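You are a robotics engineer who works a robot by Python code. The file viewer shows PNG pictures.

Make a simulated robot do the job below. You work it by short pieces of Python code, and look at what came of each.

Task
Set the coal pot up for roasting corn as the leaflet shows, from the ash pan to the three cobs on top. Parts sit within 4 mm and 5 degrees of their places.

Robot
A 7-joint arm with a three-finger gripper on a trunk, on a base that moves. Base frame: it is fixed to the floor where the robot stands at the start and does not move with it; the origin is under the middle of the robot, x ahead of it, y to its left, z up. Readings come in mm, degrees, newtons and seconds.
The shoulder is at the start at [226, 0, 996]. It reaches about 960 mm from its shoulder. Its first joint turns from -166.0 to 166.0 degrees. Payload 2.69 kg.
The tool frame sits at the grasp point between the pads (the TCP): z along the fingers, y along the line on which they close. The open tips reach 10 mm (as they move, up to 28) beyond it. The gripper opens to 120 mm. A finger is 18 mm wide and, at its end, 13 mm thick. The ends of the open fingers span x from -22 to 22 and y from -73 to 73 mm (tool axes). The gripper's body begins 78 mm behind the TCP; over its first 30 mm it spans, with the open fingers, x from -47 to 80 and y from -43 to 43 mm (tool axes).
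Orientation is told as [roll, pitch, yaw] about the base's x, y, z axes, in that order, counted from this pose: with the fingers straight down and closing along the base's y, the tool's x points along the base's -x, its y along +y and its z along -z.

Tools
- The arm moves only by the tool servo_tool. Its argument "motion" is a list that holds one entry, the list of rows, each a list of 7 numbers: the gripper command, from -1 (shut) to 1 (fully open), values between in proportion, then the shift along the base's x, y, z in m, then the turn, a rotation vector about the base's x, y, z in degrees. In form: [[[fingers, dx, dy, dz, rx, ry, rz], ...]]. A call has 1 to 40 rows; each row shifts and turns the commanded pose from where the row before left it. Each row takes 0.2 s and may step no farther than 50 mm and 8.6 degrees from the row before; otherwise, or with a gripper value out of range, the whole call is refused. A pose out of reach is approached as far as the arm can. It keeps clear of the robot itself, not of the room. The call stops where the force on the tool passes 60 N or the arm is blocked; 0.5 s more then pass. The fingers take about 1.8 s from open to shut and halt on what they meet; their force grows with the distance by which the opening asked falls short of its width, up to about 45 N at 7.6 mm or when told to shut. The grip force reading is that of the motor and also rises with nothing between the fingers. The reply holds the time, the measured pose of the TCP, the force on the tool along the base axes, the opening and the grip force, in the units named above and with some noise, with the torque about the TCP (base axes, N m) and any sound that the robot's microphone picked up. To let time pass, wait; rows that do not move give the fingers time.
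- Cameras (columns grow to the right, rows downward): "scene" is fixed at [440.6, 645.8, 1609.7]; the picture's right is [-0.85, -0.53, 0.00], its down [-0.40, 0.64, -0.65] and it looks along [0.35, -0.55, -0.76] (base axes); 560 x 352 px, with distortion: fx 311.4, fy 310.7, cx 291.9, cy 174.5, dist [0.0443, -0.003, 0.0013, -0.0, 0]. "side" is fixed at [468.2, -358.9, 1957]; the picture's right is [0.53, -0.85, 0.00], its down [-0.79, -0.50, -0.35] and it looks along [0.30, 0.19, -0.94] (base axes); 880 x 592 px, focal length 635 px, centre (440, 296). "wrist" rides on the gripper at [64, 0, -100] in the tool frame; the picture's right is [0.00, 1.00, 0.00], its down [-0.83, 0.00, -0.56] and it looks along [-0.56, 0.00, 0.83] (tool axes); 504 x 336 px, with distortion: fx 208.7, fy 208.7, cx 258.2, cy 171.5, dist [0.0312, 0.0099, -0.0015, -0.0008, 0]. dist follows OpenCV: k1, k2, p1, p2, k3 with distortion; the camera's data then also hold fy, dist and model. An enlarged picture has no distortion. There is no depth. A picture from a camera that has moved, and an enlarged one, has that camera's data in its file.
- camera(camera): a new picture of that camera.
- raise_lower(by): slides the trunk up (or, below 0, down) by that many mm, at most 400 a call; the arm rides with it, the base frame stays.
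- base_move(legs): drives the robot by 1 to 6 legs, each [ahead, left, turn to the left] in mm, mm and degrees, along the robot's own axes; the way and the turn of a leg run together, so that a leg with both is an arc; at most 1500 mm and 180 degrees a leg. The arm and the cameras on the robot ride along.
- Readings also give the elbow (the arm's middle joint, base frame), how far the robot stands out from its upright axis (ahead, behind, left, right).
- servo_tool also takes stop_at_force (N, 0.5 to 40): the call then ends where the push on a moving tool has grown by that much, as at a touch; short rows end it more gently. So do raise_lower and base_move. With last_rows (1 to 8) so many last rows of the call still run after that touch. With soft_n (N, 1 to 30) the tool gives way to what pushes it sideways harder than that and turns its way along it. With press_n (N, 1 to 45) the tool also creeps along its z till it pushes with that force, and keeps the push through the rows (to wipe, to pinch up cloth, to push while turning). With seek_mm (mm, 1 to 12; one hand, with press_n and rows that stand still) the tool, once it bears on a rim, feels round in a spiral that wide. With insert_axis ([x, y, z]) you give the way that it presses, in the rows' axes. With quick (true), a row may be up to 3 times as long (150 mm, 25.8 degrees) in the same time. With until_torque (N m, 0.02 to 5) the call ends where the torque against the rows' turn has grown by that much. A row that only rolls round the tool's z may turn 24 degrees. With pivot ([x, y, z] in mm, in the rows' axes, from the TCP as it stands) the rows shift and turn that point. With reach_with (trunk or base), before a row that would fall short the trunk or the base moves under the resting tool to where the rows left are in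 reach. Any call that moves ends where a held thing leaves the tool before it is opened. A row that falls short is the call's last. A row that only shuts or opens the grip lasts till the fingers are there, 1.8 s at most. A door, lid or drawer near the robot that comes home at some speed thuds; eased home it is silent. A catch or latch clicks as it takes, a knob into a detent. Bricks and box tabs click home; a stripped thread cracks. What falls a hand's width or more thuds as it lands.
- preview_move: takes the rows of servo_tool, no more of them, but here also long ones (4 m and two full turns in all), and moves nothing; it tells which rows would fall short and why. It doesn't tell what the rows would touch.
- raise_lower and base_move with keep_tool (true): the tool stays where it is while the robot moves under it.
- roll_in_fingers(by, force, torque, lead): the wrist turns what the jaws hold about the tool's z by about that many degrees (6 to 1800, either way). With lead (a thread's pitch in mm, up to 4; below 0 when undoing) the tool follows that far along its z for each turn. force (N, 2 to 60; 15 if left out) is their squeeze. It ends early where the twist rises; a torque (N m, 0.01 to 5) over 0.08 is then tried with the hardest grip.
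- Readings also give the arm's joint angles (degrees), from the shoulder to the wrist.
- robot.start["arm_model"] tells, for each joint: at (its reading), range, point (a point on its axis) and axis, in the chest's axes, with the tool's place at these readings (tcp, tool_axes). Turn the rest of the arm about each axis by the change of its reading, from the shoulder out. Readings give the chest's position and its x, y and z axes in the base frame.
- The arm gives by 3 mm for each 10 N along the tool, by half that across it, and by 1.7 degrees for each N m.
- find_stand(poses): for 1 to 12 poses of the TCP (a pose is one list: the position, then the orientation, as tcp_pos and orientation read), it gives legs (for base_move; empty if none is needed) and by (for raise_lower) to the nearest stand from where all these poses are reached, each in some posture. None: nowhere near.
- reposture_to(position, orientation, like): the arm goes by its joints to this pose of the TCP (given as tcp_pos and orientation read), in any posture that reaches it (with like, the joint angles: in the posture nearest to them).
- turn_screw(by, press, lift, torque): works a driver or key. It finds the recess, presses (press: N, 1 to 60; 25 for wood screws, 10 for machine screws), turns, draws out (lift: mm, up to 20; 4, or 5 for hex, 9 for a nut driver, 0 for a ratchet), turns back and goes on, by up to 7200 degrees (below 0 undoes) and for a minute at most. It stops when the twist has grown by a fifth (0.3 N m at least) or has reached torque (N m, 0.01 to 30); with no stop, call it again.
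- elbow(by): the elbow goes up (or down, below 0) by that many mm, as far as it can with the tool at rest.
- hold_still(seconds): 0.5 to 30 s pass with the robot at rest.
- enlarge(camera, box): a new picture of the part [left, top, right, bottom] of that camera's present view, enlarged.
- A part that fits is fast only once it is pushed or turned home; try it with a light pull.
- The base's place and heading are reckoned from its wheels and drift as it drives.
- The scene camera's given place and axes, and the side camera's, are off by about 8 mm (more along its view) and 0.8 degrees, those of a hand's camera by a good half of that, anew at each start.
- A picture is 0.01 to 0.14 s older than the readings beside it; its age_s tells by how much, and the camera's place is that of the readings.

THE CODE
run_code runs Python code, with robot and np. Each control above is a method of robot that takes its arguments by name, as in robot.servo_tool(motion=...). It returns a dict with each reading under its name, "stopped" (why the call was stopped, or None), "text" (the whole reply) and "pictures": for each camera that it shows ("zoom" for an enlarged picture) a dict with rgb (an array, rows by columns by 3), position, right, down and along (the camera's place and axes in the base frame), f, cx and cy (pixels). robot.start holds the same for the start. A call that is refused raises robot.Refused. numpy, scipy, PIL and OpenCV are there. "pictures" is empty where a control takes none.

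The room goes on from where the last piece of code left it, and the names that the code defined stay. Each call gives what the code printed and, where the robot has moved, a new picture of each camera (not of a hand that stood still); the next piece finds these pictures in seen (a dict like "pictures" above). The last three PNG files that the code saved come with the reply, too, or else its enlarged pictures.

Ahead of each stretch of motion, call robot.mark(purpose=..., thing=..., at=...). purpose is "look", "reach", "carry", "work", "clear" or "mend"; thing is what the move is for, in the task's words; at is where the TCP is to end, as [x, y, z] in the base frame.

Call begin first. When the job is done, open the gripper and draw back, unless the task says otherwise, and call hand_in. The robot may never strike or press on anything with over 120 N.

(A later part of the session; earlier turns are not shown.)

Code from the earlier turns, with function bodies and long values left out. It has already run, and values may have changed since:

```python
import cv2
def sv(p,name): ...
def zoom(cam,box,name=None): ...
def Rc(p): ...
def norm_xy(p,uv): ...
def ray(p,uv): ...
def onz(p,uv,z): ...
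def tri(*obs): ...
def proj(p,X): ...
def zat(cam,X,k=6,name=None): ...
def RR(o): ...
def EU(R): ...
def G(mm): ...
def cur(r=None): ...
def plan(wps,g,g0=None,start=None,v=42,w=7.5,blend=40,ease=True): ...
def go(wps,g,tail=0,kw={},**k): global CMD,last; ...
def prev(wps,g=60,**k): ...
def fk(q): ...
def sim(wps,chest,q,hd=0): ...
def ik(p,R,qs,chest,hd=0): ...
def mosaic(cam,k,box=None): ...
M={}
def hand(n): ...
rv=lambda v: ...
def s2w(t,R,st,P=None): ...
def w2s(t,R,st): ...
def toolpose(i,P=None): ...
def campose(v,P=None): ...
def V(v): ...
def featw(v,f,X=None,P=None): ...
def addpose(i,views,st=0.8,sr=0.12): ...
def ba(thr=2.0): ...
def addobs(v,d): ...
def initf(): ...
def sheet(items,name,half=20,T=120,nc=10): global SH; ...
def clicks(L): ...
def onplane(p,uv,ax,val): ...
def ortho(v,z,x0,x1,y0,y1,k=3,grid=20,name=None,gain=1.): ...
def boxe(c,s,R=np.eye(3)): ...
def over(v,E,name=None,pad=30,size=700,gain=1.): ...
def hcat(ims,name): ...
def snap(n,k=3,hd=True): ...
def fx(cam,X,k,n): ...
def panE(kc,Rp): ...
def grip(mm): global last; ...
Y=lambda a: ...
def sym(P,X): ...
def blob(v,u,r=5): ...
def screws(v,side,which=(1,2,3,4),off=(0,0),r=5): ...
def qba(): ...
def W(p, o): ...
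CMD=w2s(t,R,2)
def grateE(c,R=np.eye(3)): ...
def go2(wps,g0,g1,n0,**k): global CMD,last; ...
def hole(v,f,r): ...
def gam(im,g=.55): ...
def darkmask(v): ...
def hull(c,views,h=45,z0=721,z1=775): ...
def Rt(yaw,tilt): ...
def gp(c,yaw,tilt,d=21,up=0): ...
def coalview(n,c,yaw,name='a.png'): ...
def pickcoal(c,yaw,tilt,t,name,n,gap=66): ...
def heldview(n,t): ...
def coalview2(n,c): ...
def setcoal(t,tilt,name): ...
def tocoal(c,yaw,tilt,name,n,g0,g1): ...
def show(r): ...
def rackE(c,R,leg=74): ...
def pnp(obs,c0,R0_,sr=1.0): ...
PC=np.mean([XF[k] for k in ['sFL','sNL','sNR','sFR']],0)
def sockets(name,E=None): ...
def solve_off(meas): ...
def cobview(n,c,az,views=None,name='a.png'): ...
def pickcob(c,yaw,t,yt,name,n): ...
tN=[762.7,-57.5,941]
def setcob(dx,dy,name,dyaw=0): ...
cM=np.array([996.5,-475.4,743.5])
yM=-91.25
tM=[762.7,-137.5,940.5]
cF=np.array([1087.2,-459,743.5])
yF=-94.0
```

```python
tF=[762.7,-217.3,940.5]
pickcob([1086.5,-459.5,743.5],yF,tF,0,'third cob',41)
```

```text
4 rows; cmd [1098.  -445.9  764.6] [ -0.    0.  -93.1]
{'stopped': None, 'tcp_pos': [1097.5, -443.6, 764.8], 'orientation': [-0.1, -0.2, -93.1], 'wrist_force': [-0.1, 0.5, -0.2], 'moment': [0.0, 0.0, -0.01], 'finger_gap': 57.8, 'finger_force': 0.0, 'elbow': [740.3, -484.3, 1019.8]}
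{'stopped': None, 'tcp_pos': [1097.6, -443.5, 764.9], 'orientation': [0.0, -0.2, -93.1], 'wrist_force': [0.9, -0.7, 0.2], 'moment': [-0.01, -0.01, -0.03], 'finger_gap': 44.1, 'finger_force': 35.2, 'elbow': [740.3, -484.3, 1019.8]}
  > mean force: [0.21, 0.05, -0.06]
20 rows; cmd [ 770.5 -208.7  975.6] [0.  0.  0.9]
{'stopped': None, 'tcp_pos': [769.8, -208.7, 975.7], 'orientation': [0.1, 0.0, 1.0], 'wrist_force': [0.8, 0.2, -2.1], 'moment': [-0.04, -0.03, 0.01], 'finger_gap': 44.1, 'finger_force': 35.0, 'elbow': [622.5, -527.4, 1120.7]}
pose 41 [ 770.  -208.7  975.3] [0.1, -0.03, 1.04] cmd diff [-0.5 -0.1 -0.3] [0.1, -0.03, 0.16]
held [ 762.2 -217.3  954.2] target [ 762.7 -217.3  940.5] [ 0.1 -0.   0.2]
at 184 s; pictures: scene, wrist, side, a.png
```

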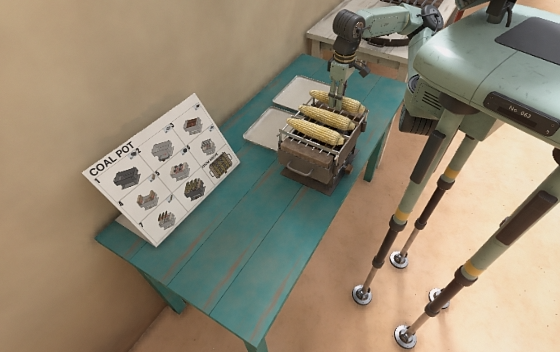

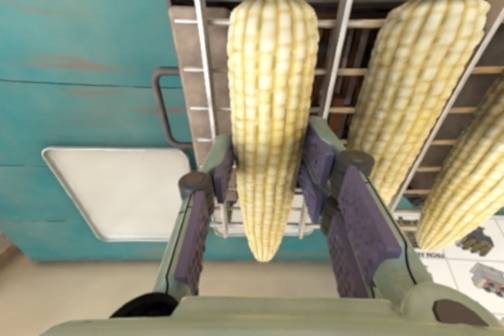

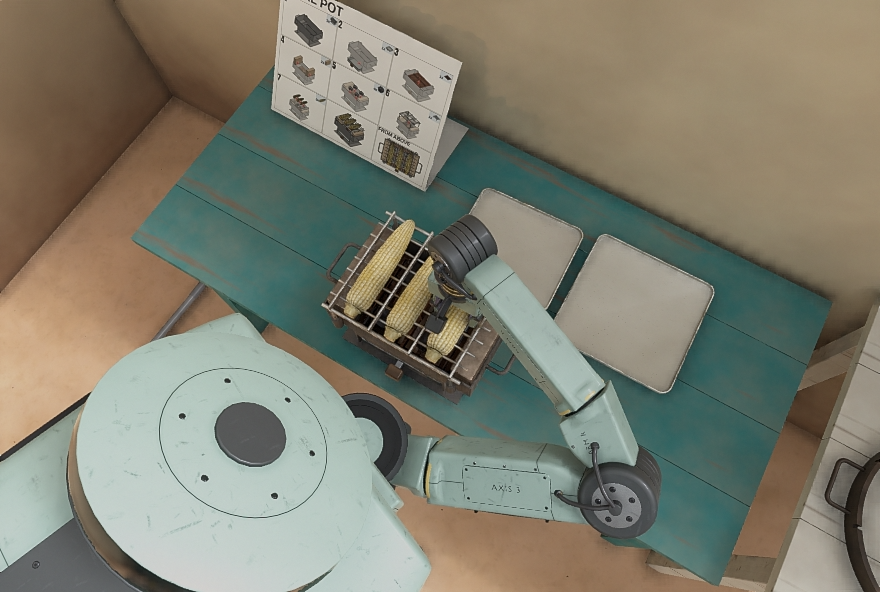

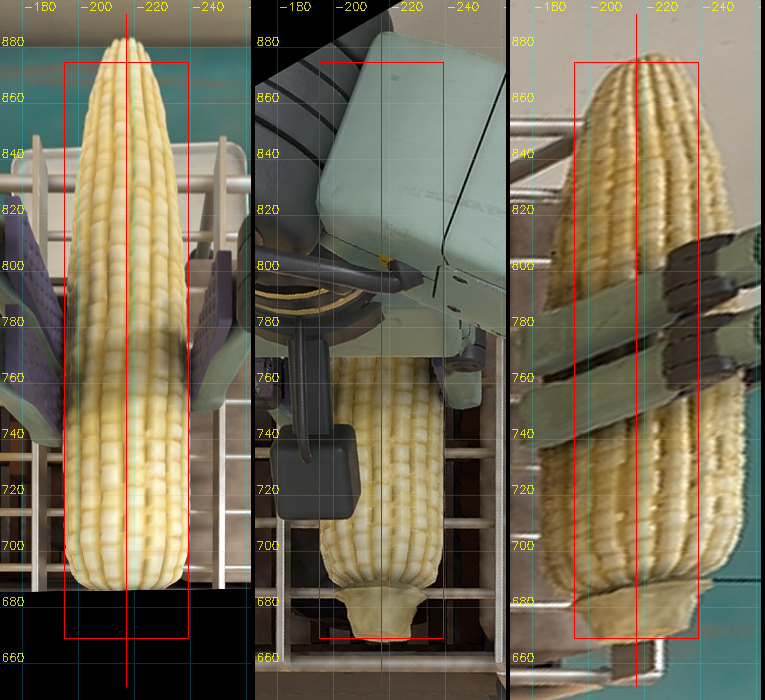

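```python
setcob(0,0,'third cob')
robot.mark(purpose='clear',thing='coal pot',at=list(W([810,-450,1015],Y(-35))[0]))
go2([(CMD[0]+[0,0,62],None),W([810,-450,1015],Y(-35))],54,120,2,blend=25,v=34)
M['fs']=mosaic('side',5,[305,195,545,410]);fx('scene',PC,3.4,'fc')
im=gam(ortho('fs',940,630,915,-340,65,2.5,grid=0),.75)
for y in (-58.3,-138.1,-217.9):
    cv2.rectangle(im,(int((65-y-22)*2.5),int((915-PC[0]-103)*2.5)),(int((65-y+22)*2.5),int((915-PC[0]+103)*2.5)),(255,0,0),1)
sv(im,'a.png');sv(cv2.resize(M['fc']['rgb'],None,fx=1.8,fy=1.8,interpolation=cv2.INTER_CUBIC),'b.png')
hcat([gam(ortho('fs',752.5,630,700,-180,-95,5,grid=10),.7),gam(ortho('fs',873.8,650,895,-310,30,2.5),.7)],'c.png')
```

```text
6 rows; cmd [ 770.1 -208.1  961.2] [0.1 0.  1. ]
{'stopped': "stopped in row 6: the force on the tool changed by as much as was asked; the commanded pose now lies on the row's line, as far along as the tool got", 'tcp_pos': [770.1, -208.1, 961.2], 'orientation': [0.1, 0.0, 1.0], 'wrist_force': [1.0, 0.0, -3.4], 'moment': [-0.03, 0.0, 0.0], 'finger_gap': 44.1, 'finger_force': 34.7, 'elbow': [626.9, -530.5, 1110.2]}
{'stopped': None, 'tcp_pos': [770.1, -208.1, 961.2], 'orientation': [0.1, 0.0, 1.0], 'wrist_force': [-0.4, -0.1, -0.1], 'moment': [0.0, 0.06, 0.01], 'finger_gap': 53.4, 'finger_force': 0.1, 'elbow': [627.2, -529.0, 1113.6]}
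  > mean force: [0.12, 0.05, -1.13]
11 rows; cmd [ 821.3 -440.6 1015.1] [  0.    0.  -34.1]
{'stopped': None, 'tcp_pos': [821.7, -441.4, 1014.4], 'orientation': [0.0, -0.2, -34.2], 'wrist_force': [-0.1, 0.8, 0.1], 'moment': [-0.02, -0.01, 0.05], 'finger_gap': 119.6, 'finger_force': 0.0, 'elbow': [500.8, -551.0, 1126.2]}
at 189 s; pictures: scene, wrist, side, a.png, b.png, c.png
```

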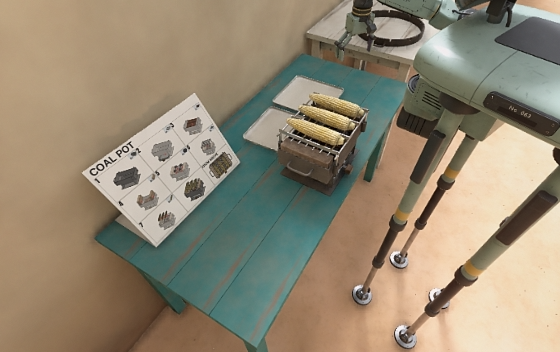

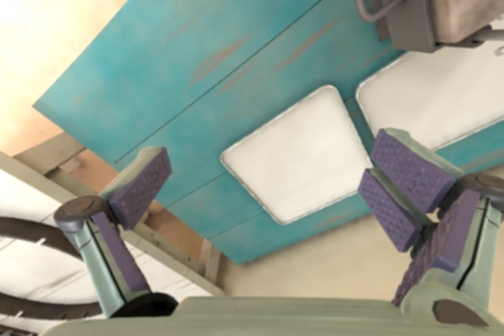

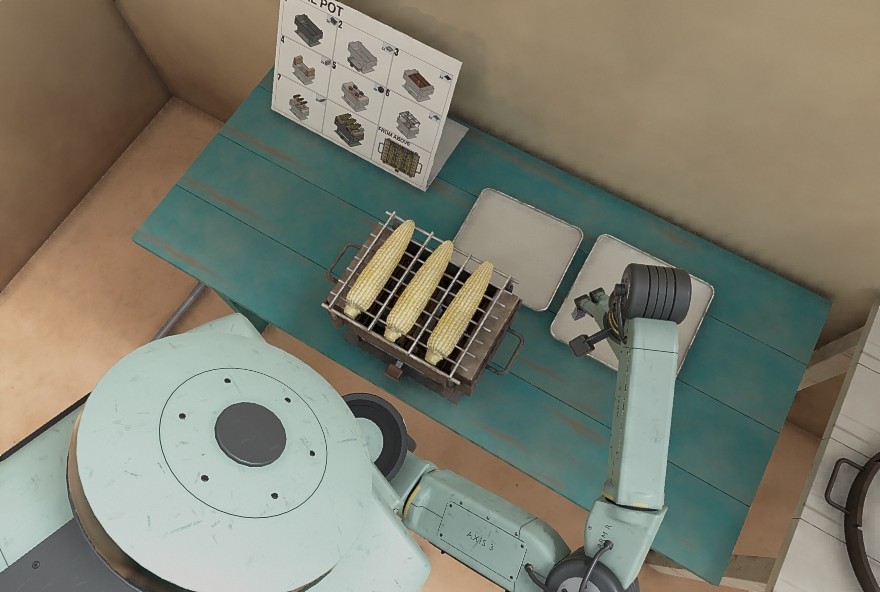

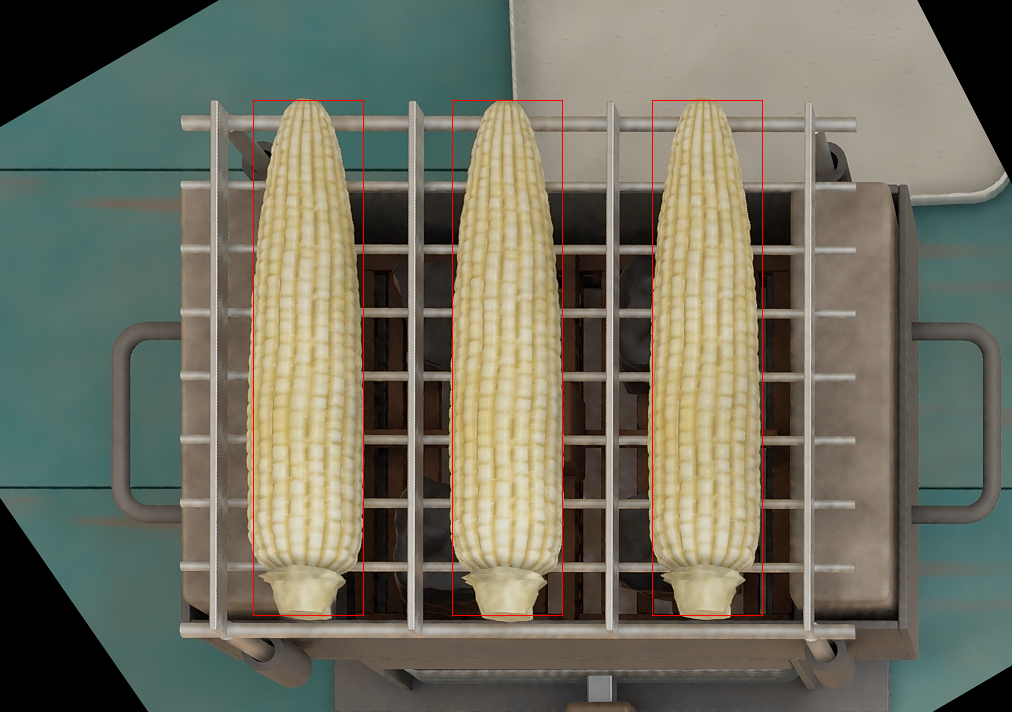

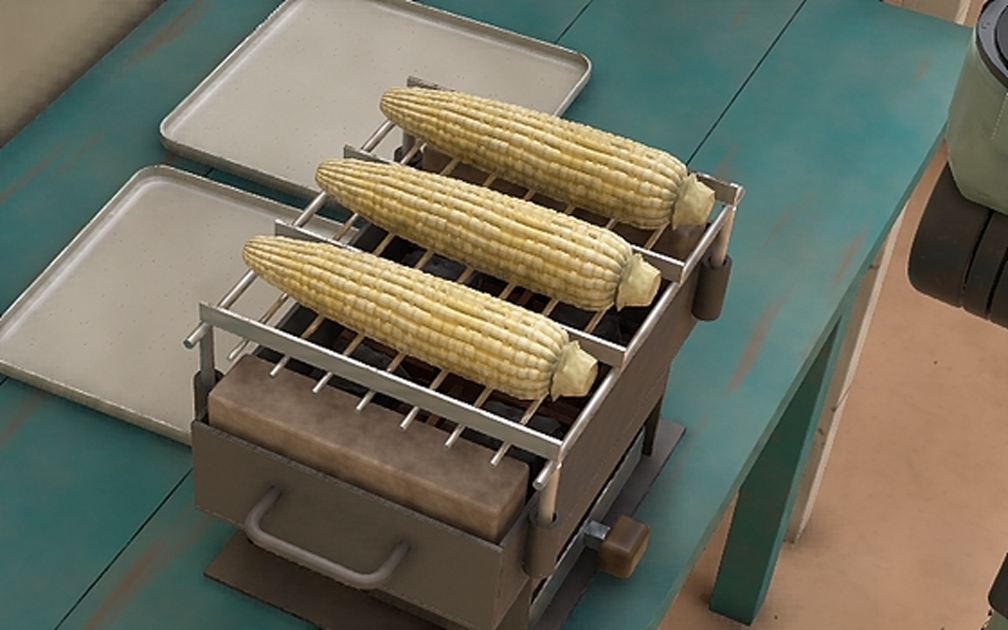

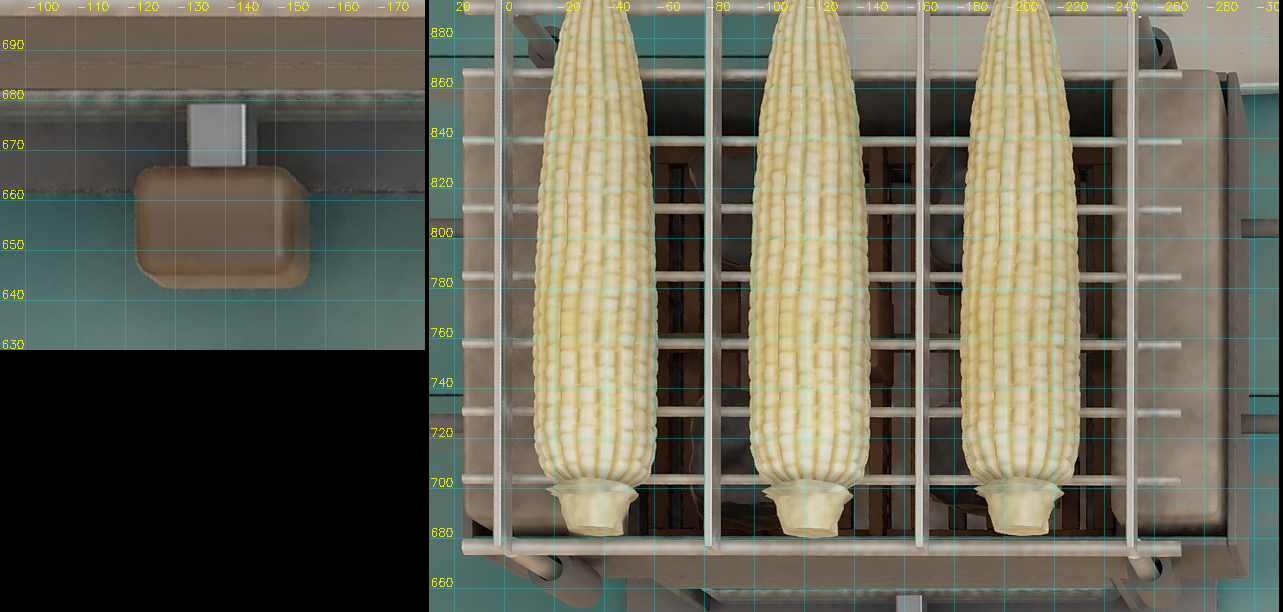

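Request:
hand_in()

```text
Handed in.
```

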